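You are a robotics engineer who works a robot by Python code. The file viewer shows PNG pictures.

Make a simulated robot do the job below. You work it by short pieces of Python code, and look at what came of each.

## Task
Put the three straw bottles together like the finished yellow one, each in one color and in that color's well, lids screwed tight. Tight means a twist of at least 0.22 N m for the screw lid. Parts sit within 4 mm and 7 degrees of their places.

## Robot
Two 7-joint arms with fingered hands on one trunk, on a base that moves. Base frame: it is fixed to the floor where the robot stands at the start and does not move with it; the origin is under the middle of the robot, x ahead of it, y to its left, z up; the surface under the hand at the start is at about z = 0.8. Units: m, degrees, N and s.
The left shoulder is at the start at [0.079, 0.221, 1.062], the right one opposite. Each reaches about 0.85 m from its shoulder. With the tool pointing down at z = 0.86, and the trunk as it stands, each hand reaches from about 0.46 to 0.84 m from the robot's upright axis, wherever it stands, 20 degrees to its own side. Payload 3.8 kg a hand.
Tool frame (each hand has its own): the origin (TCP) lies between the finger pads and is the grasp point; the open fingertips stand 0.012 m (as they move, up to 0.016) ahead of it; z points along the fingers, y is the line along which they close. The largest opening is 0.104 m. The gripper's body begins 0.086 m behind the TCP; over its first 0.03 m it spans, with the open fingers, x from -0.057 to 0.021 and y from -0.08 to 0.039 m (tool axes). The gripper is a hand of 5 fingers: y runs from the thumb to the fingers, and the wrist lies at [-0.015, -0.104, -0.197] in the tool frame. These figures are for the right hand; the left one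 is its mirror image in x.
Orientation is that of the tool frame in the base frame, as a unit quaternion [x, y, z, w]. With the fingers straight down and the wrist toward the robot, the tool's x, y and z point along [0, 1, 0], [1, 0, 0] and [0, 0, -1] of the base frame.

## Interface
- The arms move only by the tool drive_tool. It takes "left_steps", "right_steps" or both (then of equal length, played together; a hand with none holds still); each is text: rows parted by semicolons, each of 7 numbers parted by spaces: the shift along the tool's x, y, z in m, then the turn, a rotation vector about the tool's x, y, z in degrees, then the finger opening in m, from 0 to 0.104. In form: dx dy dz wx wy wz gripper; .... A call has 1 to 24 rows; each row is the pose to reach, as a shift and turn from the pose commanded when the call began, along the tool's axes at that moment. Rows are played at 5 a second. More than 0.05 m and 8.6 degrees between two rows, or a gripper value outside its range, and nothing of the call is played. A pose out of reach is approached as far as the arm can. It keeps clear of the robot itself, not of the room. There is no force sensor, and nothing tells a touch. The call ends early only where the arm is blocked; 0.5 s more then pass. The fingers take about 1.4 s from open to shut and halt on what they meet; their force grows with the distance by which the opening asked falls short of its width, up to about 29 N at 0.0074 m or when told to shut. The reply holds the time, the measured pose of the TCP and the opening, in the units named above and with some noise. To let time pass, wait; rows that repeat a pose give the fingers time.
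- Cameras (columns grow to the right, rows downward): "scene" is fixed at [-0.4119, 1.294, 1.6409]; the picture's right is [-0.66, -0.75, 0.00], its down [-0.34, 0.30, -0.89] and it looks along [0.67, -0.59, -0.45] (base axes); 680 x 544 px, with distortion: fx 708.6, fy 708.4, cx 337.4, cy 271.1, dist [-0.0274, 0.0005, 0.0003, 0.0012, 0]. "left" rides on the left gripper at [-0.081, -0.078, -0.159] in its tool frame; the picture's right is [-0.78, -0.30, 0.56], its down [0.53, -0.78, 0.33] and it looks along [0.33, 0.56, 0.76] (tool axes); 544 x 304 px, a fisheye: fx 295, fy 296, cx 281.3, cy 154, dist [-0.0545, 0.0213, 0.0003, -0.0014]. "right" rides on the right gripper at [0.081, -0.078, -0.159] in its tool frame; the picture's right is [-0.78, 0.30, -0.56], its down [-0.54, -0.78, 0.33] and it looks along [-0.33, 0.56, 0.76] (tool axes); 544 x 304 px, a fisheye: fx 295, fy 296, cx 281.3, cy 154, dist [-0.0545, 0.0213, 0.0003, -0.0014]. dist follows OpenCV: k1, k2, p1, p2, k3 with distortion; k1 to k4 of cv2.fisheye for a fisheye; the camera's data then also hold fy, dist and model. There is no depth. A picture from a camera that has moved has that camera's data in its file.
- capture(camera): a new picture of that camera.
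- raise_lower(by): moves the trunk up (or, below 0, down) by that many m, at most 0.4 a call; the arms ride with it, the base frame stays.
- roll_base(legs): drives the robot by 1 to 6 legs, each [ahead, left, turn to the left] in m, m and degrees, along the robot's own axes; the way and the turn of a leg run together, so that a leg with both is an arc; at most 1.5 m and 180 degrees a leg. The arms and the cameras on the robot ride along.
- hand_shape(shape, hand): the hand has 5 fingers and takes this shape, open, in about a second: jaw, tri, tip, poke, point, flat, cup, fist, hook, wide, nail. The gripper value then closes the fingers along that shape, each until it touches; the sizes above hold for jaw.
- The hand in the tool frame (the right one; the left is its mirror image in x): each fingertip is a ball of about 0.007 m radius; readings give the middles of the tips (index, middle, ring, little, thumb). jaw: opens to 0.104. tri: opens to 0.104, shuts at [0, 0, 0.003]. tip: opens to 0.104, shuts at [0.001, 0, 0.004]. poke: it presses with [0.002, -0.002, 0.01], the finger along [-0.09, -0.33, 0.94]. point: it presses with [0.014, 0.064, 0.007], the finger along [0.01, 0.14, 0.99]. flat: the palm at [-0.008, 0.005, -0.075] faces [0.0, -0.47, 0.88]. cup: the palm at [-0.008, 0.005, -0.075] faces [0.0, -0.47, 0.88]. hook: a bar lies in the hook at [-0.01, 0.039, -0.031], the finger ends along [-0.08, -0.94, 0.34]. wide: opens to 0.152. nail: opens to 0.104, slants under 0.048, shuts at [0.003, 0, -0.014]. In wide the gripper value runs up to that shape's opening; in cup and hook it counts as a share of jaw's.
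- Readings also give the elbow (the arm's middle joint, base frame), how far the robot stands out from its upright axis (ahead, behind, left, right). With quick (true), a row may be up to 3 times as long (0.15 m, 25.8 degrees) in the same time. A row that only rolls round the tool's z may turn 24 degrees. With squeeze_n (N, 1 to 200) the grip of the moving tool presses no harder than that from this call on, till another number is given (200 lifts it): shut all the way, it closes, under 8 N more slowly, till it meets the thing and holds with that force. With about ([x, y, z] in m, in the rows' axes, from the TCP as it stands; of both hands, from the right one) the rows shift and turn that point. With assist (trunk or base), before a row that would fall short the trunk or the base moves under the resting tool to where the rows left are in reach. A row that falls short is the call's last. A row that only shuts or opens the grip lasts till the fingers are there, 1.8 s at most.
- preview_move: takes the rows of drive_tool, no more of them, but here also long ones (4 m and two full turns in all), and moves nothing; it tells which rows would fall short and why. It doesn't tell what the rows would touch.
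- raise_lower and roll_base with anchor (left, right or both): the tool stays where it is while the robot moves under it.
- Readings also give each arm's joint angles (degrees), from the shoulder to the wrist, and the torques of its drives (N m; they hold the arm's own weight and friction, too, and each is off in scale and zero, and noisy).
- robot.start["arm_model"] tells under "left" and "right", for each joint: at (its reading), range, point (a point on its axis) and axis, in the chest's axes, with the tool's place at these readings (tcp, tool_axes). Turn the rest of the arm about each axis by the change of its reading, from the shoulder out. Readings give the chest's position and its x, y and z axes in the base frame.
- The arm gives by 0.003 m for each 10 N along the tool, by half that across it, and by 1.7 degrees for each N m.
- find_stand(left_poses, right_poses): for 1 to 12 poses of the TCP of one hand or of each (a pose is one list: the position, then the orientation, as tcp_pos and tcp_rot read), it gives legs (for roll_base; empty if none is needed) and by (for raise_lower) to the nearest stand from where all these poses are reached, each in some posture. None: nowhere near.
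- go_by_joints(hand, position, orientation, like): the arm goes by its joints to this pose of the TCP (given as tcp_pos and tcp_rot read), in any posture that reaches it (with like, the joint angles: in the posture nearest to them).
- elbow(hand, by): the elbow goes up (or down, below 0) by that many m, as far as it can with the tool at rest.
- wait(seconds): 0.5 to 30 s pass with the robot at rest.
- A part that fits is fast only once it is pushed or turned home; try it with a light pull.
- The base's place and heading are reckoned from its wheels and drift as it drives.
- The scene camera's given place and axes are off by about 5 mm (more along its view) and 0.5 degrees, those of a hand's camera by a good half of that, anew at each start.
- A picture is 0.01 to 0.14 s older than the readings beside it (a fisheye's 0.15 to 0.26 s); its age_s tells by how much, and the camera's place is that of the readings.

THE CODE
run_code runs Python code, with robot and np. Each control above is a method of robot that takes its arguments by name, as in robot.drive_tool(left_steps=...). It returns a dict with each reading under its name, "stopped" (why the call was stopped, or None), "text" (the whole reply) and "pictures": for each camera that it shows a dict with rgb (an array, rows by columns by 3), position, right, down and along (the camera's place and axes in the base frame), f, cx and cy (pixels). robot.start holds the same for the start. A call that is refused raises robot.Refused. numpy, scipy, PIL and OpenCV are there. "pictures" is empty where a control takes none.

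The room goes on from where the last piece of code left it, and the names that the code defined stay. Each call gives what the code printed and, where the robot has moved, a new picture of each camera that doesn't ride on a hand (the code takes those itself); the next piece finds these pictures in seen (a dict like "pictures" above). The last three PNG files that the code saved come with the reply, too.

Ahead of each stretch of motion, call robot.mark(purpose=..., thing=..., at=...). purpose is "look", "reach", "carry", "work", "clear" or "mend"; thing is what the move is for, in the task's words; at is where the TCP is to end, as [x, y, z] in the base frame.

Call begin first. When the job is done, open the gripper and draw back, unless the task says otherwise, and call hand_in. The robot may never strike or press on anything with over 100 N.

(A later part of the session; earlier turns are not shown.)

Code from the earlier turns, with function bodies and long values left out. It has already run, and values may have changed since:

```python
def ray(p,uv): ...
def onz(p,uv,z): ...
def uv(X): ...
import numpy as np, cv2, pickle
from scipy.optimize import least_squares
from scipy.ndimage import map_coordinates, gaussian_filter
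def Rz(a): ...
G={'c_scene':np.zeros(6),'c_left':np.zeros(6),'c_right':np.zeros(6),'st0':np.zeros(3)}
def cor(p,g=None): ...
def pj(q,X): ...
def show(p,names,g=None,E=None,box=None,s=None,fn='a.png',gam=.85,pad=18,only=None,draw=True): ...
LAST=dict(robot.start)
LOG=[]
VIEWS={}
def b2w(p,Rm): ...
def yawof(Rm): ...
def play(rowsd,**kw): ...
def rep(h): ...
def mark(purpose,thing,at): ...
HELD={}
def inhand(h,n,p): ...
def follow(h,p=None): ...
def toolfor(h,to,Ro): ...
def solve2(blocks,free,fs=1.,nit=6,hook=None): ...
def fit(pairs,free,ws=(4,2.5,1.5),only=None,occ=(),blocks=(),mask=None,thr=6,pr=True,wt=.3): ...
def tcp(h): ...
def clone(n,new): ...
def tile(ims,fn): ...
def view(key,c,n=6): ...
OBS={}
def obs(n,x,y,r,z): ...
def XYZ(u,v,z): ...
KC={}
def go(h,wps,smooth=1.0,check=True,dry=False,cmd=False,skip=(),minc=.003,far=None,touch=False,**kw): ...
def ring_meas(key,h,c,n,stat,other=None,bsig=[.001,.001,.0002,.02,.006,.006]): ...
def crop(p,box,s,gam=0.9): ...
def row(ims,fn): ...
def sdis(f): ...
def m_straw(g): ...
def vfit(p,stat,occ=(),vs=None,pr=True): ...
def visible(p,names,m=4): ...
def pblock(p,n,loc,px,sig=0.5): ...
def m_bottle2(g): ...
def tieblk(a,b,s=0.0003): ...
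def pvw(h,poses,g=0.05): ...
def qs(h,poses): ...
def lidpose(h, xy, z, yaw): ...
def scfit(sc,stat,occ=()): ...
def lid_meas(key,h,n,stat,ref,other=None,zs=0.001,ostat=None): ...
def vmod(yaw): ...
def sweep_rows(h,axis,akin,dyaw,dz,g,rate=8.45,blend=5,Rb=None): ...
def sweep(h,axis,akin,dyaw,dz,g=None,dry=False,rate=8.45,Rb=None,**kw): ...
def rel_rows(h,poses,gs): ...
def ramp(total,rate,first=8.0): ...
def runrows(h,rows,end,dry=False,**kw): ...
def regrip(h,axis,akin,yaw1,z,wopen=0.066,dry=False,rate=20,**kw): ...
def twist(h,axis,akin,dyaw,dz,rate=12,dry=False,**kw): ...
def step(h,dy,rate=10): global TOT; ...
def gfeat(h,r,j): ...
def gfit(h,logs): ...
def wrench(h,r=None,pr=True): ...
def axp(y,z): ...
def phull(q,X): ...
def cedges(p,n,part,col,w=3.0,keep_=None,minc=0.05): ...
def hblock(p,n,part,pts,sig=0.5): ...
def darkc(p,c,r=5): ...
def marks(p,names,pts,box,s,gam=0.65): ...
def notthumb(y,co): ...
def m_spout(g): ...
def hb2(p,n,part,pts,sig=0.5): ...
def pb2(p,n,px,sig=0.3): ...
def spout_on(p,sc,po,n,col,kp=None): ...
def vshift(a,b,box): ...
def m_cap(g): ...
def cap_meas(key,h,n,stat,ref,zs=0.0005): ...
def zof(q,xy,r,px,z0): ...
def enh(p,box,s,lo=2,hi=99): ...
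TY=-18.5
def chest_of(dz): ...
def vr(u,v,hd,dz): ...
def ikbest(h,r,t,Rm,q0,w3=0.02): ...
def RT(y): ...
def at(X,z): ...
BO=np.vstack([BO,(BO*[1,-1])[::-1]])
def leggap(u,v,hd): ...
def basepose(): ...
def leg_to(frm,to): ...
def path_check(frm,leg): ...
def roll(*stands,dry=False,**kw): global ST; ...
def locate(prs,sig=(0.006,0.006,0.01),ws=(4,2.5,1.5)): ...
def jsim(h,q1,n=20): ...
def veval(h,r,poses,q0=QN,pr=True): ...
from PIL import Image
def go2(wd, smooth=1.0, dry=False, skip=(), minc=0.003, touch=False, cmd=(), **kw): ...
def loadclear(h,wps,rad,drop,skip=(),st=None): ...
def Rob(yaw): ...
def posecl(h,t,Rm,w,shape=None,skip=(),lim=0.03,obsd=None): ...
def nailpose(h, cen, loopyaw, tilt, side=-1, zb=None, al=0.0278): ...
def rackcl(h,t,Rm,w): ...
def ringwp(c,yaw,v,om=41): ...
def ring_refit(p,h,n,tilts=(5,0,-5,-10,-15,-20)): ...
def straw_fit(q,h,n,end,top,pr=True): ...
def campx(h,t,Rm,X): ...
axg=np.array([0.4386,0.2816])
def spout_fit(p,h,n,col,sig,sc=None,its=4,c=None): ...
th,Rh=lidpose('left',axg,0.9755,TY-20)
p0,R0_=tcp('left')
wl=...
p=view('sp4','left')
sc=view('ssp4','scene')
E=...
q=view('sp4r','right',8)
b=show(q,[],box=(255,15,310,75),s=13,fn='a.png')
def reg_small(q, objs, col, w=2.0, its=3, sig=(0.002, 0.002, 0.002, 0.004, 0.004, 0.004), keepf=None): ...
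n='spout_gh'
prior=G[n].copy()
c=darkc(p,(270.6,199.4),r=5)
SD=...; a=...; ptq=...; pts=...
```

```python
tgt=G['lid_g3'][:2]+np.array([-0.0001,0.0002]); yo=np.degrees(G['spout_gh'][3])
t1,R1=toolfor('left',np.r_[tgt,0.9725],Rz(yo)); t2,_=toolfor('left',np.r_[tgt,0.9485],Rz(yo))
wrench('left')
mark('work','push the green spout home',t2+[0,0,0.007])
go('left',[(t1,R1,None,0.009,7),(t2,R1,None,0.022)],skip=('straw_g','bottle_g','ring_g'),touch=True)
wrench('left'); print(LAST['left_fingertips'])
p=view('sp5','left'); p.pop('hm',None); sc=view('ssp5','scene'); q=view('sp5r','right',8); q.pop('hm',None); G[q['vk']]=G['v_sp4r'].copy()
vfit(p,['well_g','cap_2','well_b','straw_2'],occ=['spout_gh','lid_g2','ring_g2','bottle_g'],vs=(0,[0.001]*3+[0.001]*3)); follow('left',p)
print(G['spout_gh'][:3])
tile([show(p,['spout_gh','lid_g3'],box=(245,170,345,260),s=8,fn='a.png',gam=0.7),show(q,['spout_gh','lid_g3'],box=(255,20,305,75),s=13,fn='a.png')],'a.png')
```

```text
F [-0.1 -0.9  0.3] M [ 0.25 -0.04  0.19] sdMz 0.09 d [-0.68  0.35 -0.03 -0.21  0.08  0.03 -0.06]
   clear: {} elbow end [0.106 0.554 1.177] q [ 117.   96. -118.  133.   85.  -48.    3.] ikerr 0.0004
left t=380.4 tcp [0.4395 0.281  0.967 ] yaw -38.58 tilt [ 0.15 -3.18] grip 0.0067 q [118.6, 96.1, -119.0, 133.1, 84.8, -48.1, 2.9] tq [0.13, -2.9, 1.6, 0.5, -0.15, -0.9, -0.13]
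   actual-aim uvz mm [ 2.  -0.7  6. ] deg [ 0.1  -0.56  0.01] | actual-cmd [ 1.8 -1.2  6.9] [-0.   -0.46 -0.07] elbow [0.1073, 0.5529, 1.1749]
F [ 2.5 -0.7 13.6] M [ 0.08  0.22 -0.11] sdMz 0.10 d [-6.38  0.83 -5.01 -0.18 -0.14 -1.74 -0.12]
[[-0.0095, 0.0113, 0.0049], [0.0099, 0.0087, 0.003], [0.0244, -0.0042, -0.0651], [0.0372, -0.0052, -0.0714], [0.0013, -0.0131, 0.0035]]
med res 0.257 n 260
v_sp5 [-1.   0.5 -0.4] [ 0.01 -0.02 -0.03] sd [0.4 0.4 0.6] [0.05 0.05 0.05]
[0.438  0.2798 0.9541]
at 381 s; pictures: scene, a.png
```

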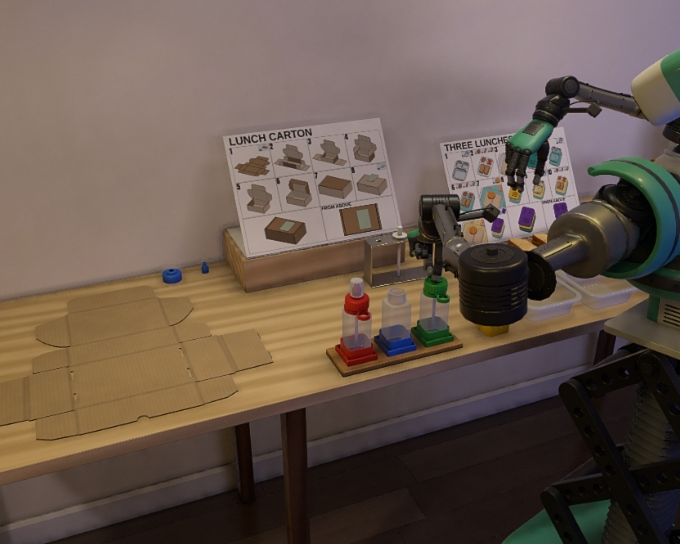

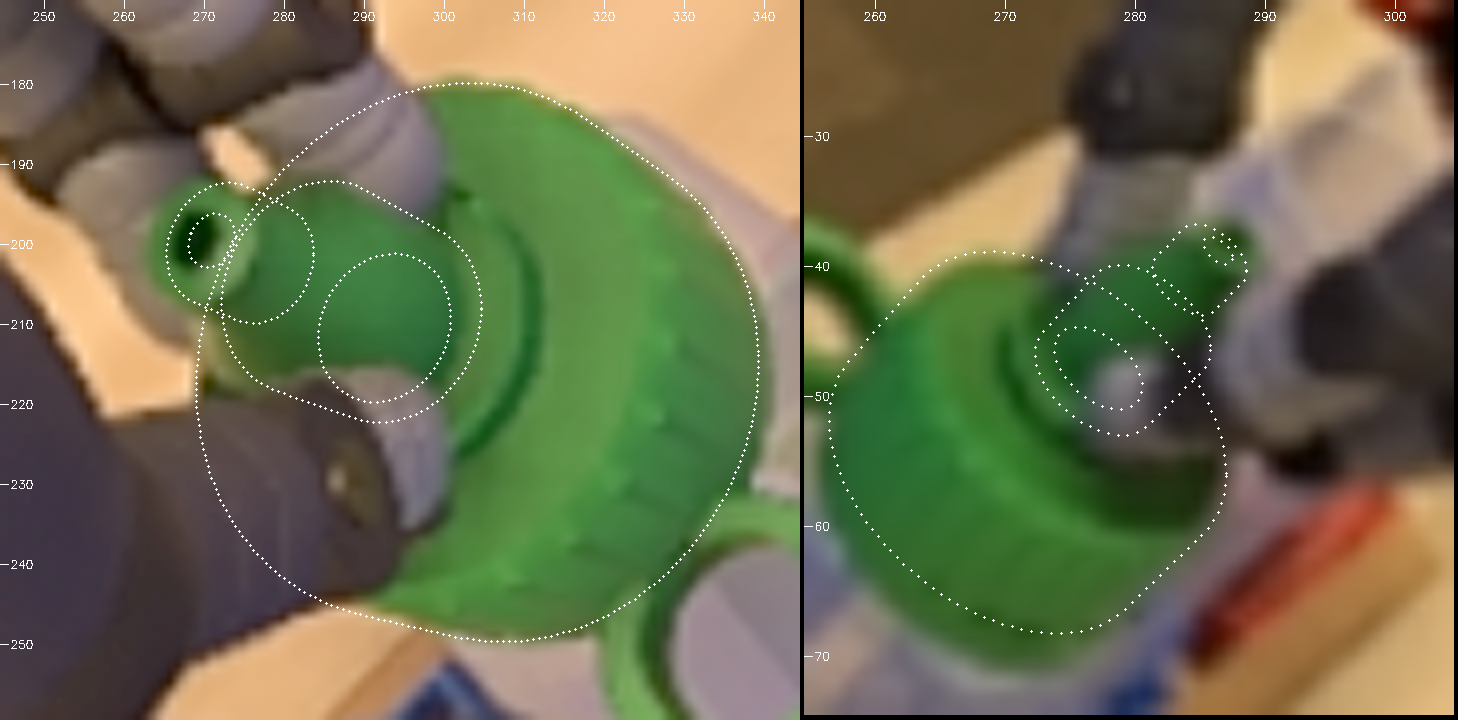

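```python
t_,R_=tcp('left')
mark('clear','green spout',t_+[0,0,0.006])
play({'left':np.array([[0,0,-0.0055,0,0,0,0.0],[0,0,-0.0075,0,0,0,0.036]])}); HELD.pop('left'); KC.pop('left',None); rep('left')
p=view('sp6','left'); p.pop('hm',None); sc=view('ssp6','scene'); q=view('sp6r','right',8); q.pop('hm',None); G[q['vk']]=G['v_sp4r'].copy()
vfit(p,['well_g','cap_2','well_b','straw_2'],occ=['spout_gh','lid_g2','ring_g2','bottle_g'],vs=(0,[0.001]*3+[0.001]*3))
E=fit([(p,['lid_g3'])],{'lid_g3':(None,[0.001,0.001,0.0002,0,0.002,0.002])},ws=(3,1.5),wt=0.1,occ=['spout_gh','ring_g2'],only={'lid':['out']},mask=lambda u,sn=None:(u[:,0]>296))
G['lid_g2'][:]=G['lid_g3']
clone('spout_gh','spout_g2'); G['spout_g2'][:]=[*G['lid_g3'][:2],0.956,0,0,0]
spout_on(p,sc,None,'spout_g2','g')
tile([show(p,['spout_g2','lid_g3'],box=(245,170,345,260),s=7,fn='a.png',gam=0.7),show(q,['spout_g2','lid_g3'],box=(255,20,305,75),s=11,fn='a.png'),show(sc,['spout_g2'],box=(420,255,450,300),s=13,fn='a.png')],'a.png')
```

```text
left t=381.4 tcp [0.4379 0.282  0.9681] yaw -38.56 tilt [-0.4  -3.03] grip 0.0107 q [118.6, 96.3, -118.6, 133.2, 85.3, -49.0, 2.8] tq [5.37, -3.11, 6.22, 0.82, -0.04, 0.71, 0.04]
med res 0.222 n 265
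v_sp6 [-0.6  0.9 -0.9] [ 0.02 -0.02 -0.04] sd [0.4 0.4 0.5] [0.05 0.05 0.05]
med res 0.509 n 70
lid_g3 [0.4363 0.2808 0.9301] [ 0.    0.03 -0.01] moved [-1.2  0.2 -0. ] sd [0.31 0.18 0.2 ] [0.   0.11 0.11]
spout_g2 [0.4361 0.2808 0.9586] [-0.0819 -0.2654] sd z 0.0006314006334284489
at 382 s; pictures: scene, a.png
```

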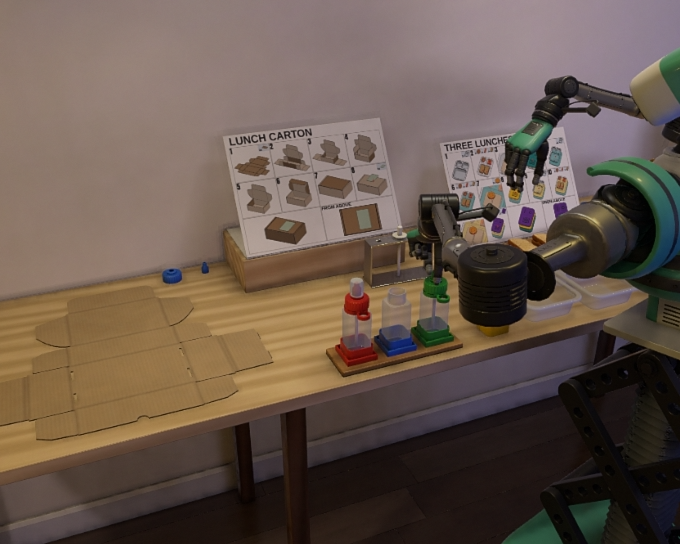

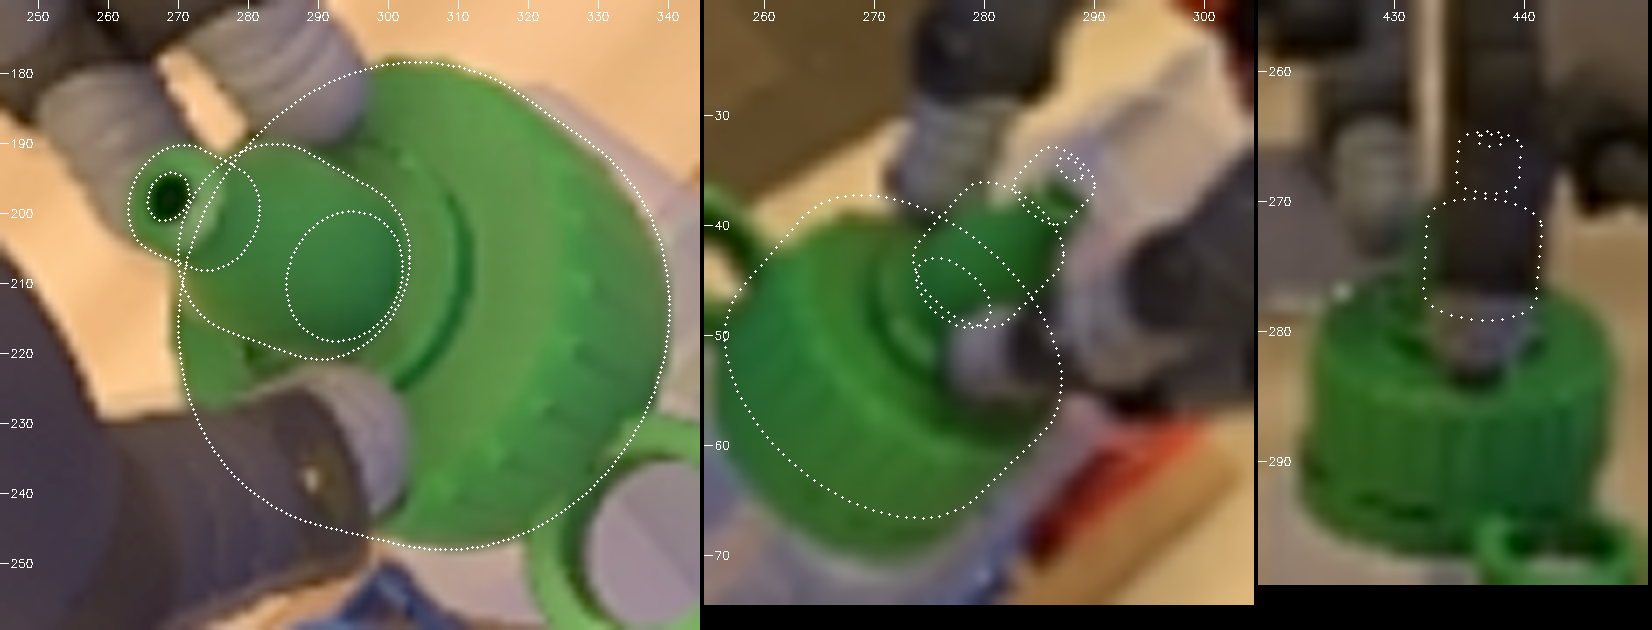

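```python
p=view('sp7','left'); p.pop('hm',None); sc=view('ssp7','scene'); q=view('sp7r','right',8); q.pop('hm',None); rep('left')
G['lid_g3'][:2]=[0.4378,0.281]
vfit(p,['well_g','cap_2','well_b','straw_2'],occ=['spout_gh','lid_g2','ring_g2','bottle_g'],vs=(0,[0.001]*3+[0.001]*3))
E=fit([(p,['lid_g3'])],{'lid_g3':(None,[0.001,0.001,0.0002,0,0.002,0.002])},ws=(3,1.5),wt=0.1,occ=['spout_gh','ring_g2'],only={'lid':['out']},mask=lambda u,sn=None:(u[:,0]>296)|(u[:,1]>212))
G['lid_g2'][:]=G['lid_g3']; G['spout_g2'][:]=[*G['lid_g3'][:2],0.956,0,0,0]
spout_on(p,sc,None,'spout_g2','g')
reg_small(q,[('lid_g3','out')],'g',w=2.5,keepf=lambda y,co:(y[1]<45 and y[0]<274 and y[0]>262) or (y[0]>281 and y[1]>58))
G['spout_g2'][2]=0.956
tile([show(p,['spout_g2','lid_g3'],E=E,box=(245,170,345,260),s=7,fn='a.png',gam=0.7),show(q,['spout_g2','lid_g3'],box=(255,20,305,75),s=11,fn='a.png'),show(sc,['spout_g2'],box=(420,255,450,300),s=13,fn='a.png')],'a.png')
```

```text
left t=381.4 tcp [0.4372 0.2829 0.9671] yaw -38.59 tilt [-0.42 -3.  ] grip 0.0107 q [118.6, 96.3, -118.6, 133.2, 85.3, -49.0, 2.8] tq [5.37, -3.11, 6.22, 0.82, -0.04, 0.71, 0.04]
med res 0.220 n 257
v_sp7 [-0.6  0.9 -0.9] [ 0.02 -0.02 -0.04] sd [0.4 0.4 0.5] [0.05 0.05 0.05]
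med res 0.487 n 80
lid_g3 [0.4372 0.2808 0.9301] [ 0.    0.04 -0.02] moved [-0.6 -0.2  0. ] sd [0.34 0.16 0.2 ] [0.   0.11 0.11]
spout_g2 [0.437  0.2808 0.9575] [-0.0705 -0.3321] sd z 0.0006335783566608678
reg [ 0.0006  0.0001  0.0018 -0.0014 -0.0027 -0.001 ]
at 382 s; pictures: a.png
```

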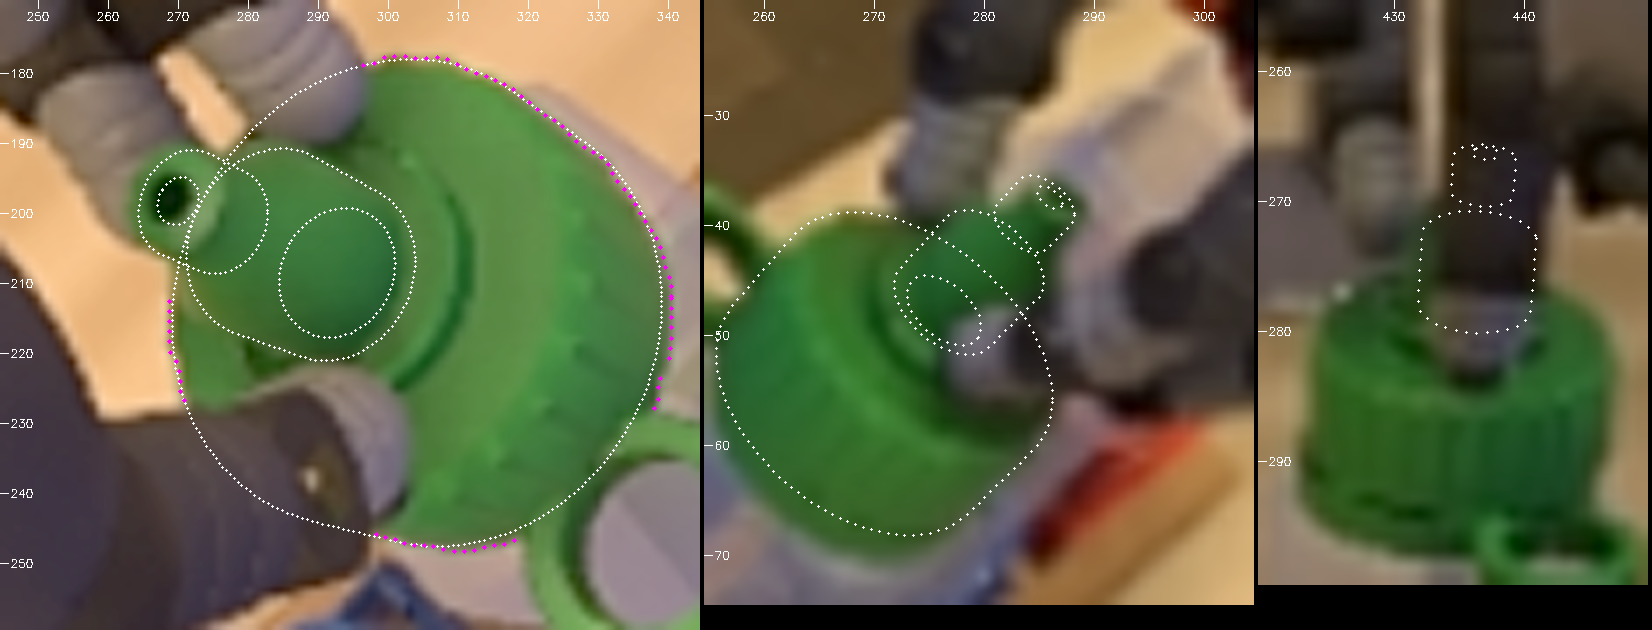

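```python
for r_ in LOG:
    if isinstance(r_,dict) and 160<r_['clock']<225 and 0.94<r_['left_tcp_pos'][2]<1.01 and abs(r_['left_tcp_pos'][1]-0.45)<0.02:
        print(r_['clock'],r_['left_tcp_pos'],r_['left_grip_width'],r_['left_joint torques'][5])
for k in VIEWS:
    if k[0] in 'ij' and len(k)<4:
        v=VIEWS[k]; print(k,v['rd']['clock'] if 'rd' in v else [kk for kk in v if kk not in('rgb','imf','hm')], end='; ')
print(G['spout_r2'],G['lid_r2'],G['cap_r2'])
```

```text
160.2 [0.4961, 0.451, 0.946] 0.0407 -0.21
164.5 [0.4967, 0.4486, 0.9436] 0.038 -0.26
170.2 [0.4955, 0.4498, 0.945] 0.0403 -0.25
174.5 [0.4953, 0.4508, 0.9429] 0.0396 -0.56
180.2 [0.4965, 0.4496, 0.944] 0.04 -0.24
182.0 [0.4966, 0.4495, 0.9439] 0.0395 0.55
184.0 [0.4967, 0.4495, 0.9429] 0.0392 0.93
185.4 [0.4954, 0.448, 0.9423] 0.0392 0.25
186.8 [0.4953, 0.4485, 0.9423] 0.0385 -0.09
188.5 [0.4954, 0.4485, 0.942] 0.0639 -0.06
200.8 [0.4981, 0.4502, 0.989] 0.0101 0.43
203.2 [0.496, 0.451, 0.969] 0.0099 0.02
204.0 [0.4954, 0.4507, 0.9673] 0.0099 -0.25
205.4 [0.4945, 0.45, 0.9707] 0.009 0.38
206.1 [0.494, 0.4503, 0.9683] 0.009 0.53
207.8 [0.4941, 0.4504, 0.968] 0.0404 0.39
218.9 [0.4947, 0.452, 1.0014] 0.0175 0.67
221.4 [0.4973, 0.4536, 0.977] 0.018 -0.3
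224.3 [0.4965, 0.4531, 0.9733] 0.0162 -0.75
i1 194.4; i2 197.5; i3 200.8; i4 203.2; i5 204.0; i6 205.4; i7 207.8; j1 212.1; j2 215.3; j3 218.9; j4 221.4; j5 224.3; j6 226.3; j7 228.9; [ 0.4968  0.4516  0.9559 -0.004  -0.0071  0.0029] [ 0.4966  0.4515  0.93    0.     -0.0001 -0.0006] [0.4968 0.4516 0.9559 0.     0.     0.    ]
at 382 s; pictures: none, as the robot has not moved
```

```python
def spout_h(p,col,xy,fn=None):
    nl,ns='lid_%st'%col,'spout_%st'%col
    clone('lid_%s2'%col,nl); clone('spout_%s2'%col,ns); G[nl][:]=[*xy,0.930,0,0,0]; G[ns][:]=[*xy,0.956,0,0,0]
    q=cor(p); im=gaussian_filter(p['rgb'].astype(float).sum(-1),0.5)
    # the boss's dark crease, as a circle on the lid's top
    for it in range(3):
        pts=[]
        c=pj(q,np.array([[*G[nl][:2],0.930+0.0215]]))[0]
        for a in np.radians(np.arange(-35,66,5)):
            d=np.array([np.cos(a),np.sin(a)]); rs=np.arange(12,24,0.2); v=map_coordinates(im,[c[1]+rs*d[1],c[0]+rs*d[0]],order=3)
            vv=v-gaussian_filter(v,10,mode='nearest'); j=vv[5:-5].argmin()+5
            if vv[j]<-8: pts.append(c+rs[j]*d)
        pts=np.array(pts)
        X=np.array([onz(q,x,0.930+0.0215) for x in pts])[:,:2]
        s=least_squares(lambda u:np.hypot(*(X-u[:2]).T)-RB,G[nl][:2],loss='soft_l1',f_scale=0.0003); G[nl][:2]=s.x
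    sfree=least_squares(lambda u:np.hypot(*(X-u[:2]).T)-u[2],[*G[nl][:2],RB],loss='soft_l1',f_scale=0.0003).x
    h=darkc(p,pj(q,np.array([[*G[nl][:2],0.956+0.0276]]))[0],r=5)
    zs=np.linspace(0.975,0.995,201); P_=pj(q,np.c_[np.tile(G[nl][:2],(201,1)),zs]); d=np.hypot(*(P_-h).T); j=d.argmin()
    print(p['key'],'axis',G[nl][:2].round(4),'free r %.4f'%sfree[2],'spout bottom %.4f'%(zs[j]-0.0276),'side px %.2f'%d[j],len(pts))
    G[ns][:3]=[*G[nl][:2],zs[j]-0.0276]
    return marks(p,[ns],np.vstack([pts,h]),(int(h[0])-15,int(h[1])-22,int(h[0])+60,int(h[1])+42),7)
RB=0.0132
ims=[spout_h(VIEWS[k],'r',(0.4966,0.4515)) for k in ('i4','i5','i7')]+[spout_h(VIEWS[k],'g',(0.4378,0.281)) for k in ('sp5','sp7')]
W_=Image.new('RGB',(3*530,2*455))
for i,im in enumerate(ims): W_.paste(im if isinstance(im,Image.Image) else Image.fromarray(im),((i%3)*530,(i//3)*455))
W_.save('a.png')
```

```text
i4 axis [0.4964 0.4515] free r 0.0138 spout bottom 0.9583 side px 1.24 21
i5 axis [0.4958 0.4519] free r 0.0202 spout bottom 0.9565 side px 0.74 21
i7 axis [0.4973 0.4515] free r 0.0133 spout bottom 0.9565 side px 0.95 21
sp5 axis [0.4384 0.2803] free r 0.0137 spout bottom 0.9554 side px 0.22 21
sp7 axis [0.4383 0.2807] free r 0.0134 spout bottom 0.9556 side px 0.50 21
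at 382 s; pictures: tmp.png, a.png
```

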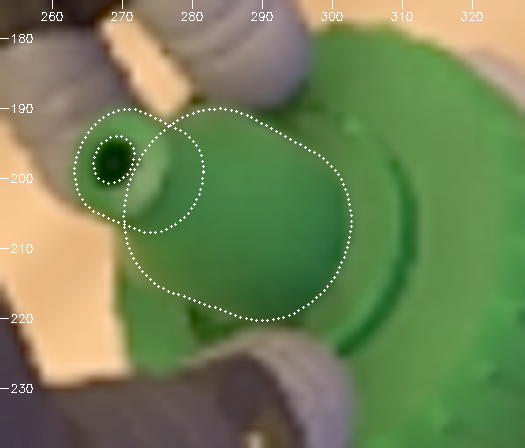

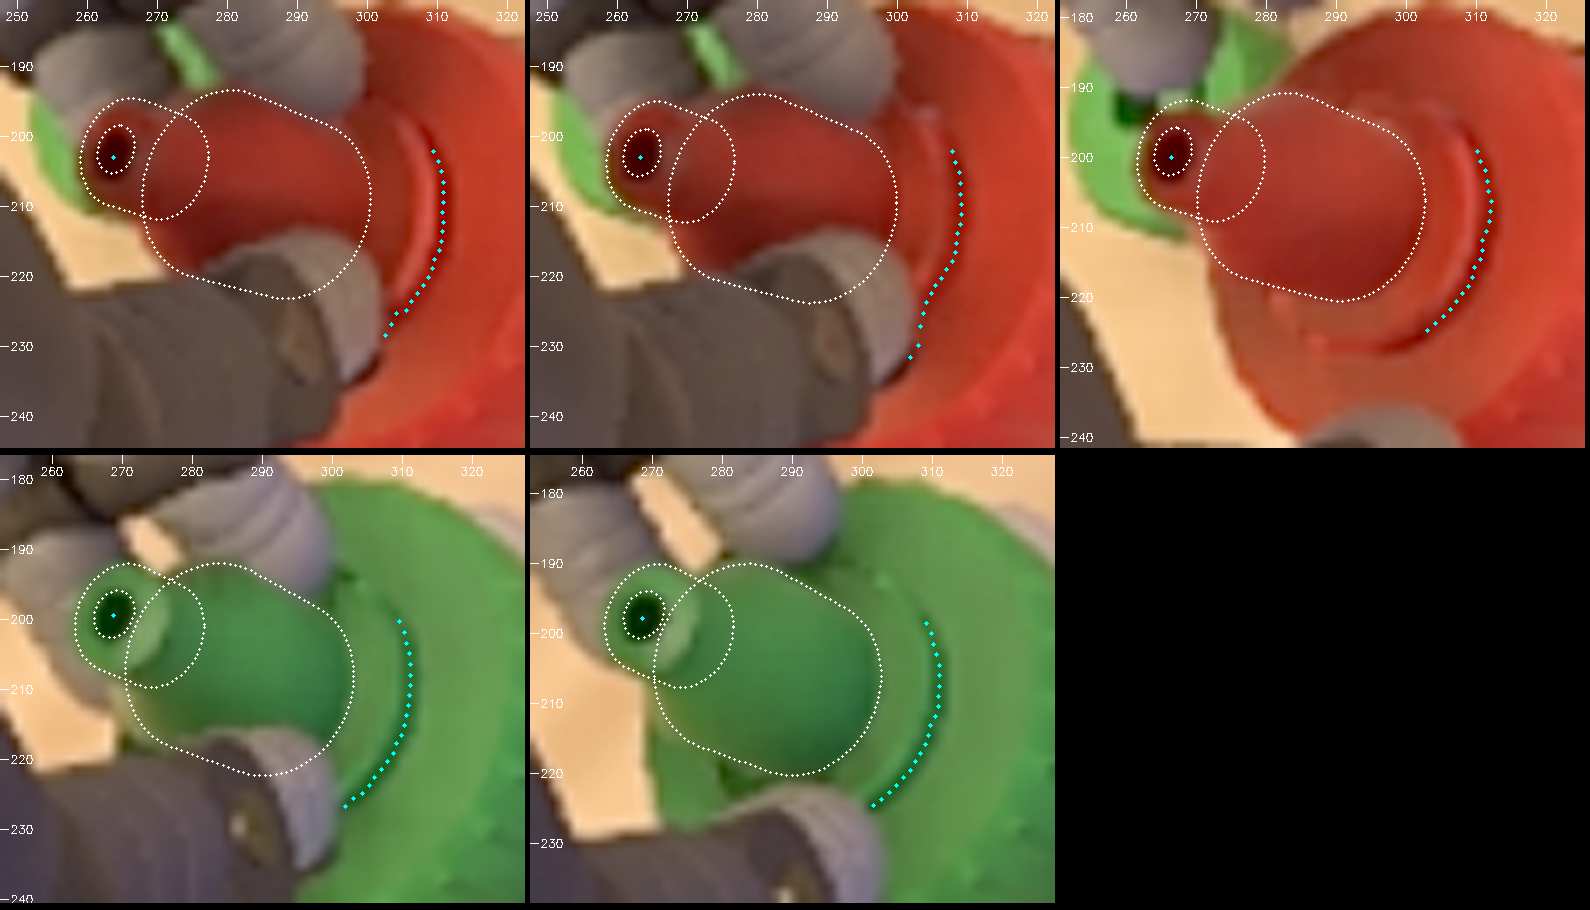

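```python
G['spout_g2'][:]=[0.4383,0.281,0.956,0,0,0]; G['lid_g2'][:2]=[0.4383,0.281]; obs('spout_gg',0.4383,0.281,0.009,0.984); OBS.pop('straw_g',None)
X=XYZ(0.81,-0.52,0.82)
cand=[]
for k,v in VIEWS.items():
    try:
        q=cor(v); u=pj(q,X[None])[0]; d=np.linalg.norm(X-q['position']); fw=(X-q['position'])@q['along']/d
        H_,W__=v['rgb'].shape[:2]
        if fw>0.5 and 10<u[0]<W__-10 and 10<u[1]<H_-10: cand.append((round(d,2),k,u.round(0)))
    except Exception as e: pass
cand.sort(key=lambda t:t[0]); print([(d,k,list(u)) for d,k,u in cand[:40]])
print(sdis(chest_of)); print(sdis(vr)); print(sdis(leggap)[:900])
```

```text
[(np.float64(0.99), 'rg3', [np.float64(141.0), np.float64(25.0)]), (np.float64(1.0), 'rg1', [np.float64(147.0), np.float64(28.0)]), (np.float64(1.0), 'rg2', [np.float64(140.0), np.float64(25.0)]), (np.float64(1.04), '0right', [np.float64(446.0), np.float64(283.0)]), (np.float64(1.04), 'r5', [np.float64(446.0), np.float64(283.0)]), (np.float64(1.04), 'r7', [np.float64(446.0), np.float64(283.0)]), (np.float64(1.04), 'rd3', [np.float64(446.0), np.float64(283.0)]), (np.float64(1.08), 're3', [np.float64(421.0), np.float64(285.0)]), (np.float64(1.08), 'rf6', [np.float64(421.0), np.float64(285.0)]), (np.float64(1.08), 'f7o', [np.float64(421.0), np.float64(285.0)]), (np.float64(1.08), 'f8o', [np.float64(421.0), np.float64(285.0)]), (np.float64(1.08), 'rg0', [np.float64(421.0), np.float64(285.0)]), (np.float64(1.08), 'rh3', [np.float64(421.0), np.float64(285.0)]), (np.float64(1.08), 'oh4', [np.float64(421.0), np.float64(285.0)]), (np.float64(1.08), 'oh5', [np.float64(421.0), np.float64(285.0)]), (np.float64(1.08), 'oh7', [np.float64(421.0), np.float64(285.0)]), (np.float64(1.08), 'oh8', [np.float64(421.0), np.float64(285.0)]), (np.float64(1.08), 'oh12',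 [np.float64(421.0), np.float64(285.0)]), (np.float64(1.08), 'oi3', [np.float64(421.0), np.float64(285.0)]), (np.float64(1.08), 'oi4', [np.float64(421.0), np.float64(285.0)]), (np.float64(1.19), 'lg9', [np.float64(99.0), np.float64(113.0)]), (np.float64(1.19), 'lg10', [np.float64(103.0), np.float64(105.0)]), (np.float64(1.19), 'lg11', [np.float64(112.0), np.float64(84.0)]), (np.float64(1.19), 'lg12', [np.float64(109.0), np.float64(86.0)]), (np.float64(1.34), 'h8', [np.float64(130.0), np.float64(39.0)]), (np.float64(1.34), 'h9', [np.float64(129.0), np.float64(39.0)]), (np.float64(1.49), 'ok1', [np.float64(465.0), np.float64(284.0)]), (np.float64(2.43), '0scene', [np.float64(611.0), np.float64(198.0)]), (np.float64(2.43), 's1', [np.float64(611.0), np.float64(198.0)]), (np.float64(2.43), 's5', [np.float64(611.0), np.float64(198.0)]), (np.float64(2.43), 's6', [np.float64(611.0), np.float64(198.0)]), (np.float64(2.43), 'sd3', [np.float64(611.0), np.float64(198.0)]), (np.float64(2.43), 'se3', [np.float64(611.0), np.float64(198.0)]), (np.float64(2.43), 'se4', [np.float64(611.0), np.float64(198.0)]), (np.float64(2.43), 'se5', [np.float64(611.0), np.float64(198.0)]), (np.float64(2.43), 'se6', [np.float64(611.0), np.float64(198.0)]), (np.float64(2.43), 'se7', [np.float64(611.0), np.float64(198.0)]), (np.float64(2.43), 'sf2', [np.float64(611.0), np.float64(198.0)]), (np.float64(2.43), 'sf3', [np.float64(611.0), np.float64(198.0)]), (np.float64(2.43), 'sf5', [np.float64(611.0), np.float64(198.0)])]
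#0.0407 #0.377 dz op* op- dz #0 COMPARE_OP:bool(>=) POP_JUMP_IF_FALSE:to L1 #0 JUMP_FORWARD:to L2 #0 op+ ->x #1.0709 #1.068 dz op* op+ ->z np .radians|self #14.06 #75.4 dz op* op- call1 ->a np .array|self x #0 z BUILD_LIST:3 call1 np .array|self np .cos|self a call1 #0 np .sin|self a call1 UNARY_NEGATIVE: BUILD_LIST:3 BUILD_LIST:0 #(0, 1, 0) LIST_EXTEND:1 np .sin|self a call1 #0 np .cos|self a call1 BUILD_LIST:3 BUILD_LIST:3 call1 BUILD_TUPLE:2 RETURN_VALUE:
chest_of dz call1 UNPACK_SEQUENCE:2 STORE_FAST_STORE_FAST:c, Cx Rz hd TY op+ call1 ->Rb XYZ LOAD_FAST_LOAD_FAST:u, v #0 call3 ->b w2b LOAD_FAST_LOAD_FAST:b, Rb c op@ op+ LOAD_FAST_LOAD_FAST:Rb, Cx .T op@ call2 UNPACK_SEQUENCE:2 STORE_FAST_STORE_FAST:c, Cm dict LAST call1 STORE_FAST_LOAD_FAST:r, c r #'chest position' STORE_SUBSCR: Cm .T r #'chest axes' STORE_SUBSCR: r RETURN_VALUE:
MAKE_CELL:eq BO Rz hd call1 #None #2 BUILD_SLICE:2 #None #2 BUILD_SLICE:2 BUILD_TUPLE:2 [] .T op@ LOAD_FAST_LOAD_FAST:u, v BUILD_LIST:2 op+ ->P ConvexHull P call1 .equations STORE_DEREF:eq min eq BUILD_TUPLE:1 #<code object <genexpr> at 0x7f5a71f6adb0, file "code164", line 8> MAKE_FUNCTION: SET_FUNCTION_ATTRIBUTE:closure LEGS GET_ITER: call0 call1 RETURN_VALUE: COPY_FREE_VARS:1 RETURN_GENERATOR: POP_TOP: .0 GET_ITER: FOR_ITER:to L7 UNPACK_SEQUENCE:2 STORE_FAST_STORE_FAST:lu, lv #(-0.027, 0.027) GET_ITER: GET_ITER: FOR_ITER:to L6 ->a #(-0.027, 0.027) GET_ITER: GET_ITER: FOR_ITER:to L5 ->b eq #None #None BUILD_SLICE:2 #None #2 BUILD_SLICE:2 BUILD_TUPLE:2 [] np .array|self LOAD_FAST_LOAD_FAST:lu, a op+ LOAD_FAST_LOAD_FAST:lv, b op+ BUILD_LIST:2 call1 op@ eq #None #None BUILD_SLICE:2 #2 BUILD_TUPLE:2 [] op+ .max|self call0 YIELD_VALUE:0 POP_TOP: JUMP_BACKWARD:to L4 END_FOR: POP_TOP: JUMP_BAC
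at 382 s; pictures: none, as the robot has not moved
```

```python
sc0=VIEWS['sf5']
a=show(sc0,[],box=(545,125,680,260),s=6,fn='a.png',gam=0.75)
b=show(VIEWS['lg10'],[],box=(50,60,160,170),s=7.4,fn='a.png',gam=0.75)
tile([a,b],'a.png')
c=show(VIEWS['oh12'],[],box=(370,230,480,304),s=7.4,fn='b.png',gam=0.75)
d=show(VIEWS['rg1'],[],box=(105,0,215,74),s=7.4,fn='b.png',gam=0.75)
tile([c,d],'b.png')
```

```text
at 382 s; pictures: a.png, b.png
```

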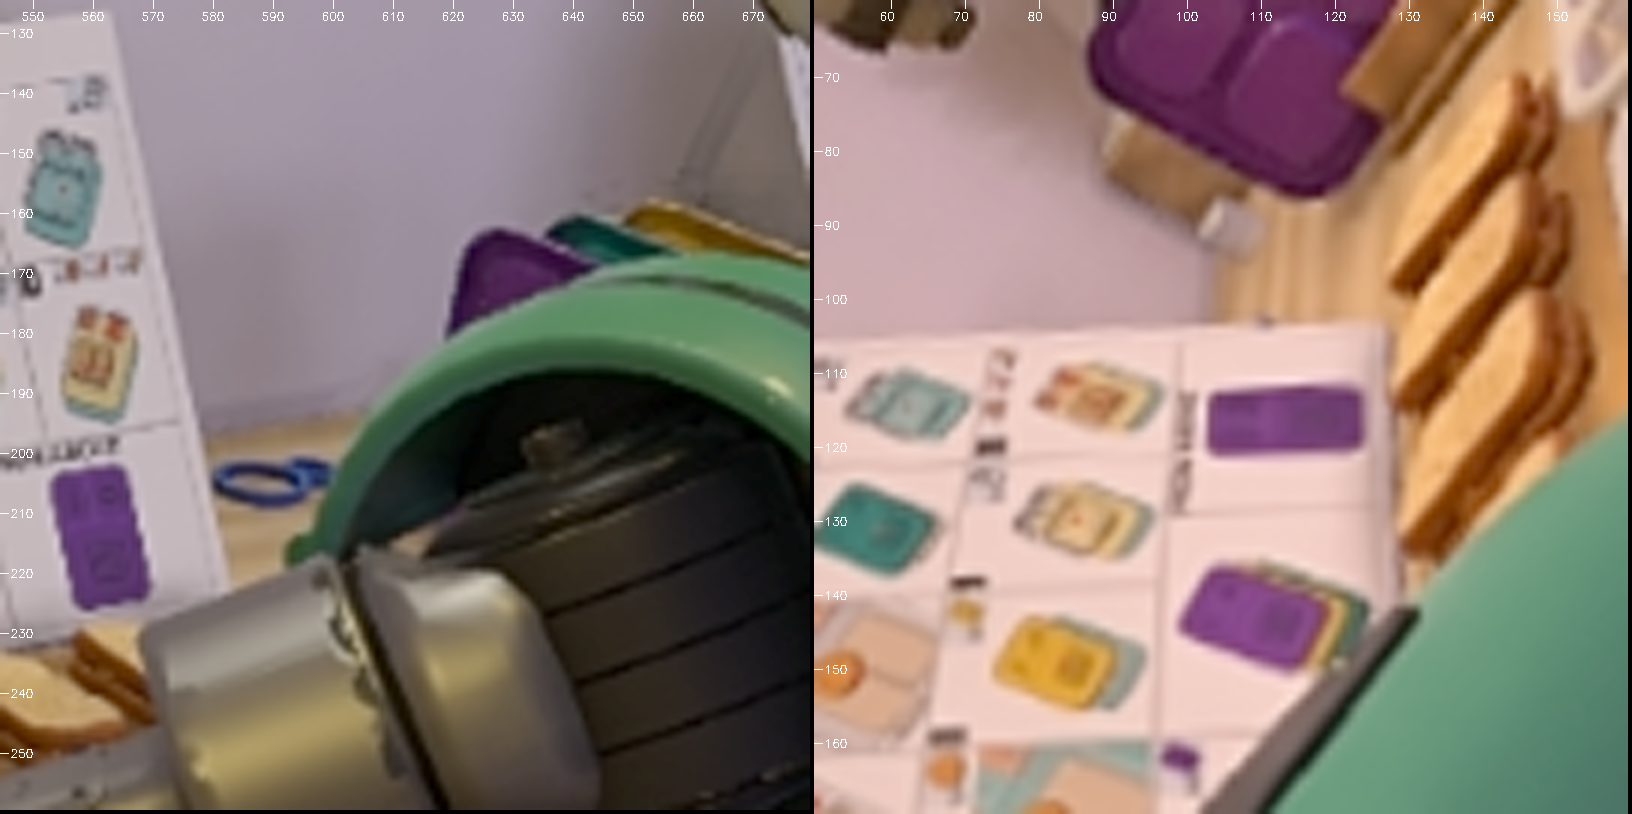

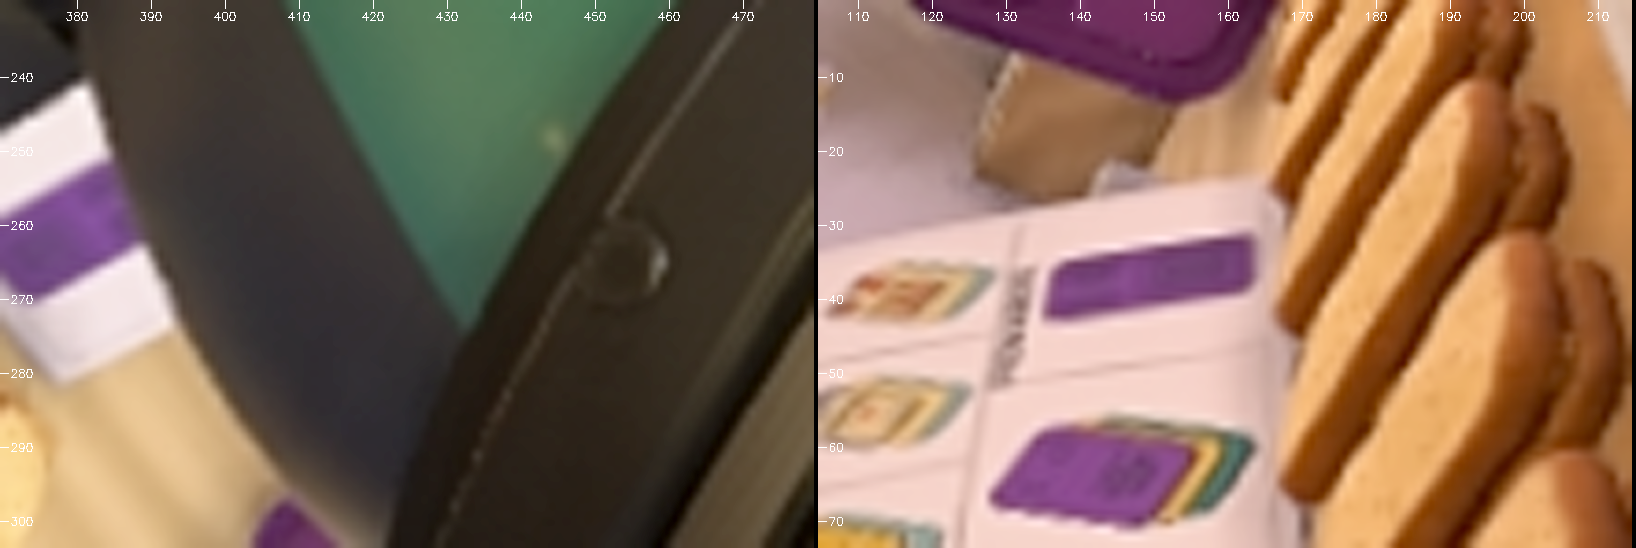

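```python
def T_(obs_): 
    A=np.zeros((3,3)); b=np.zeros(3); rays=[]
    for k,px in obs_:
        q=cor(VIEWS[k]); d=ray(q,np.array(px,float)); d=np.array(d).reshape(3); d/=np.linalg.norm(d); M=np.eye(3)-np.outer(d,d); A+=M; b+=M@q['position']; rays.append((M,q['position']))
    X=np.linalg.solve(A,b); return uv(X).round(3), [round(np.linalg.norm(M@(X-o))*1e3,1) for M,o in rays]
def Z_(k,px,z): return uv(onz(cor(VIEWS[k]),np.array(px,float),z)).round(3)
print('card bottom right',Z_('sf5',(583,226),0.80),Z_('oh12',(378,281),0.80),Z_('lg10',(127.5,103.5),0.8),T_([('sf5',(583,226)),('oh12',(378,281)),('lg10',(127.5,103.5))]))
print('card top right',T_([('sf5',(564,127.5)),('lg12',(43,96))]))
print('purple top back',T_([('sf5',(624,164)),('lg10',(87.5,71))]))
print('purple bottom back',T_([('rg1',(155,13.5)),('lg10',(117,86))]),Z_('lg10',(117,86),0.815))
print('cap',Z_('lg10',(104,89.3),0.8307),Z_('lg10',(107.3,91.8),0.8),T_([('lg10',(104,89.3)),('rg1',(144,23))]))
print('box corners',Z_('lg10',(88.5,82),0.86),T_([('lg10',(88.5,82)),('rg1',(126,21))]),T_([('lg10',(92,75)),('rg1',(132,7))]))
print('ring',Z_('sf5',(588.3,204),0.806),Z_('sf5',(597,202),0.806))
s0=VIEWS['slg12']
show(VIEWS['lg12'],[],box=(0,0,200,220),s=5,fn='a.png',gam=0.8)
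Image.fromarray(sc0['rgb'].astype(np.uint8)).resize((1360,1088),Image.BICUBIC).save('b.png') if False else None
```

```text
card bottom right [ 0.7  -0.32  0.8 ] [ 0.699 -0.318  0.8  ] [ 0.666 -0.336  0.8  ] (array([ 0.661, -0.288,  0.822]), [np.float64(4.3), np.float64(16.2), np.float64(18.1)])
card top right (array([ 0.846, -0.321,  1.062]), [np.float64(1.0), np.float64(1.0)])
purple top back (array([ 0.676, -0.418,  0.976]), [np.float64(11.5), np.float64(11.5)])
purple bottom back (array([ 0.767, -0.606,  0.798]), [np.float64(19.4), np.float64(19.4)]) [ 0.709 -0.515  0.815]
cap [ 0.791 -0.608  0.831] [ 0.815 -0.653  0.8  ] (array([ 0.875, -0.75 ,  0.803]), [np.float64(17.3), np.float64(17.3)])
box corners [ 0.927 -0.884  0.86 ] (array([ 0.93 , -0.849,  0.874]), [np.float64(19.9), np.float64(19.9)]) (array([ 0.856, -0.804,  0.881]), [np.float64(8.0), np.float64(8.0)])
ring [ 0.823 -0.442  0.806] [ 0.826 -0.479  0.806]
at 382 s; pictures: a.png
```

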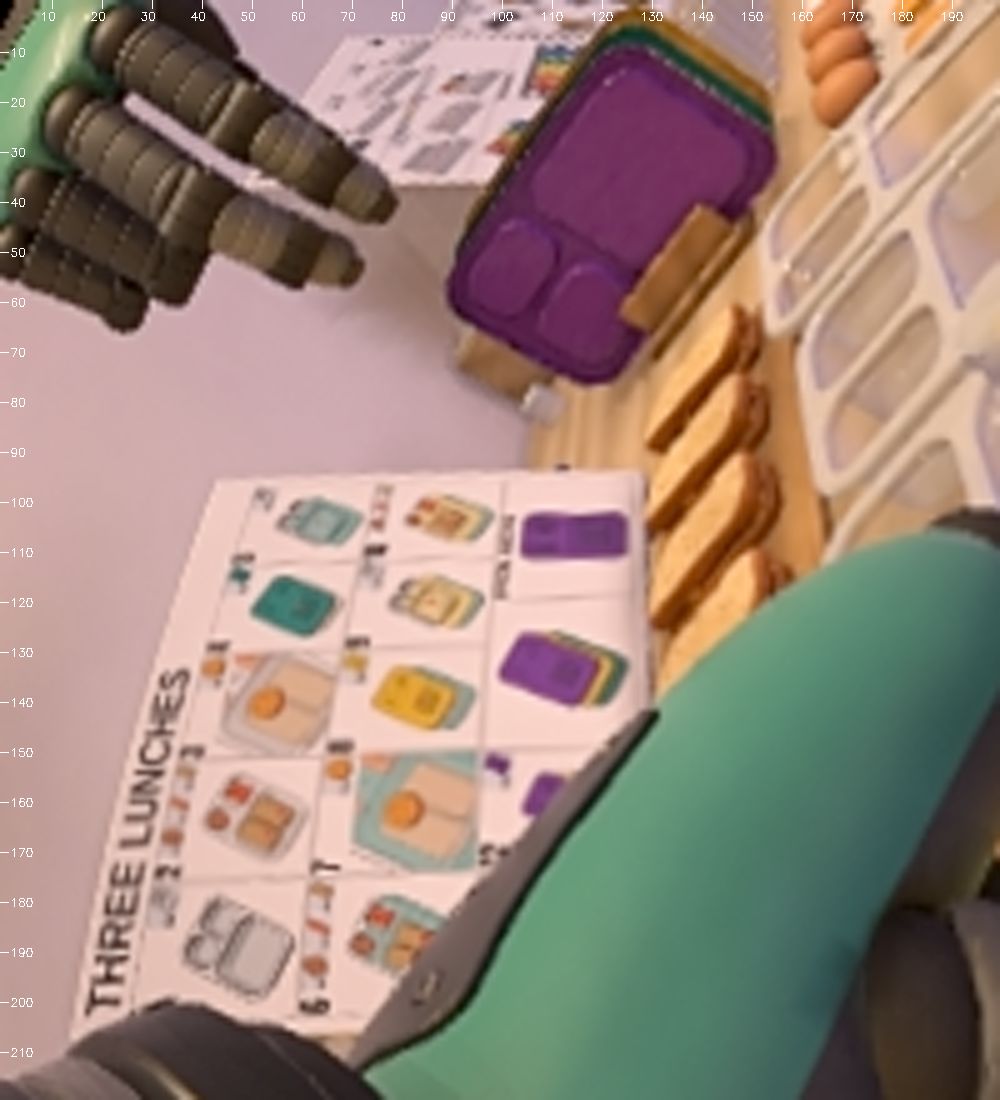

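```python
RGB_=XYZ(0.822,-0.442,0.8002); CP3=XYZ(0.805,-0.62,0.8002)
tR,RR=nailpose('right',RGB_,TY-90,0,side=1)
print(uv(tR),yawof(RR)-TY, BO.round(2).tolist())
def sh(r,h):
    c=np.array(r['chest position']); A=np.array(r['chest axes']); return uv(b2w(c+A.T@np.array([0.0397,0.221 if h=='left' else -0.221,0]),np.eye(3))[0]).round(3)
for st_ in [(0.02,-0.35,0,0.1),(0.02,-0.35,0,0.0),(0.0,-0.35,20,0.0),(0.0,-0.35,30,0.1),(0.02,-0.40,0,-0.1),(0.0,-0.62,-15,0.0),(0.0,-0.75,-25,0.0),(0.0,-0.55,0,-0.05)]:
    r_=vr(*st_); print('stand',st_,'leg gap %.3f'%leggap(*st_[:3]),'shoulders',sh(r_,'left'),sh(r_,'right'))
    veval('right',r_,[('ring',tR,RR),('ring up',tR+[0,0,0.15],RR),('cap',at(CP3,0.822),RT(0))])
    veval('left',r_,[('cap-25',at(CP3,0.822),RT(-25)),('cap-45',at(CP3,0.822),RT(-45))])
```

```text
[ 0.822  -0.4698  0.793 ] 0.0 [[0.24, 0.0], [0.24, 0.1], [0.22, 0.17], [0.2, 0.24], [0.15, 0.28], [0.08, 0.29], [0.0, 0.28], [-0.2, 0.16], [-0.31, 0.07], [-0.31, -0.07], [-0.2, -0.16], [0.0, -0.28], [0.08, -0.29], [0.15, -0.28], [0.2, -0.24], [0.22, -0.17], [0.24, -0.1], [0.24, -0.0]]
stand (0.02, -0.35, 0, 0.1) leg gap 0.099 shoulders [ 0.062 -0.129  1.173] [ 0.062 -0.571  1.173]
   right ring [ 79  -1 -93  11  70 -28  26] ERR 48
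   right ring up [ 89  -3 -50  11  39 -47  16] ERR 26
   right cap [ 79  11 -67  11  66 -34   1] ERR 27
   left cap-25 [ 77 -23 -90  16  46 -20  41] ERR 142
   left cap-45 [ 78 -23 -90  14  71 -16   2] ERR 145
stand (0.02, -0.35, 0, 0.0) leg gap 0.099 shoulders [ 0.099 -0.129  1.061] [ 0.099 -0.571  1.061]
   right ring [ 94  -3 -61  11  49 -49  16] ERR 4
   right ring up [107  -4 -40  11  33 -64  12] ERR 4
   right cap [ 88  22 -52  38  50 -59  10] 
   left cap-25 [ 95 -23 -90  20  60 -30  34] ERR 99
   left cap-45 [ 95 -23 -90  17  81 -27   0] ERR 101
stand (0.0, -0.35, 20, 0.0) leg gap 0.103 shoulders [-0.001 -0.115  1.061] [ 0.15  -0.531  1.061]
   right ring [ 78  41 -52  57  44 -63  32] 
   right ring up [ 94  40 -52  56  48 -78  27] 
   right cap [ 76  60 -52  62  60 -60  20] 
   left cap-25 [ 90 -23 -90  43  40 -21  49] ERR 201
   left cap-45 [ 90 -23 -90  42  59 -17  18] ERR 201
stand (0.0, -0.35, 30, 0.1) leg gap 0.119 shoulders [-0.074 -0.137  1.173] [ 0.147 -0.52   1.173]
   right ring [ 62  44 -52  42  46 -47  31] 
   right ring up [ 72  53 -52  58  49 -65  32] 
   right cap [ 54  63 -49  51  65 -44  18] 
   left cap-25 [ 68 -23 -90  47  19 -15  54] ERR 279
   left cap-45 [ 68 -23 -90  46  38 -11  22] ERR 281
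stand (0.02, -0.4, 0, -0.1) leg gap 0.080 shoulders [ 0.135 -0.179  0.949] [ 0.135 -0.621  0.949]
   right ring [102   5 -52  43  37 -73  30] 
   right ring up [127  -7 -64  11  58 -73  18] ERR 3
   right cap [100  27 -52  59  49 -77  22] 
   left cap-25 [116 -23 -90  19  78 -46  23] ERR 52
   left cap-45 [116 -23 -89  14  95 -43  -7] ERR 56
stand (0.0, -0.62, -15, 0.0) leg gap 0.060 shoulders [ 0.134 -0.427  1.061] [ 0.019 -0.854  1.061]
   right ring [ 91 -23 -90  30  41 -31  61] ERR 136
   right ring up [106 -23 -90  31  57 -37  55] ERR 128
   right cap [ 97 -23 -90  17  61 -37  38] ERR 67
   left cap-25 [ 87  20 -52  42  52 -60   5] 
   left cap-45 [ 92  15 -52  23  71 -60 -30] 
stand (0.0, -0.75, -25, 0.0) leg gap 0.024 shoulders [ 0.165 -0.583  1.061] [-0.022 -0.984  1.061]
   right ring [ 84 -23 -90  49  22 -26  78] ERR 254
   right ring up [101 -23 -90  51  40 -28  75] ERR 244
   right cap [ 91 -23 -90  41  39 -30  63] ERR 157
   left cap-25 [ 76  58 -52  66  70 -59   2] 
   left cap-45 [ 79  54 -51  54  85 -63 -30] 
stand (0.0, -0.55, 0, -0.05) leg gap 0.065 shoulders [ 0.097 -0.329  1.005] [ 0.097 -0.771  1.005]
   right ring [100 -20 -47  11  23 -49  36] ERR 41
   right ring up [115 -19 -62  11  46 -58  33] ERR 47
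   right cap [101  -2 -52  25  38 -64  24] 
   left cap-25 [103 -17 -44  11  42 -51   0] ERR 26
   left cap-45 [104 -14 -52  11  66 -51 -26] ERR 35
at 382 s; pictures: none, as the robot has not moved
```

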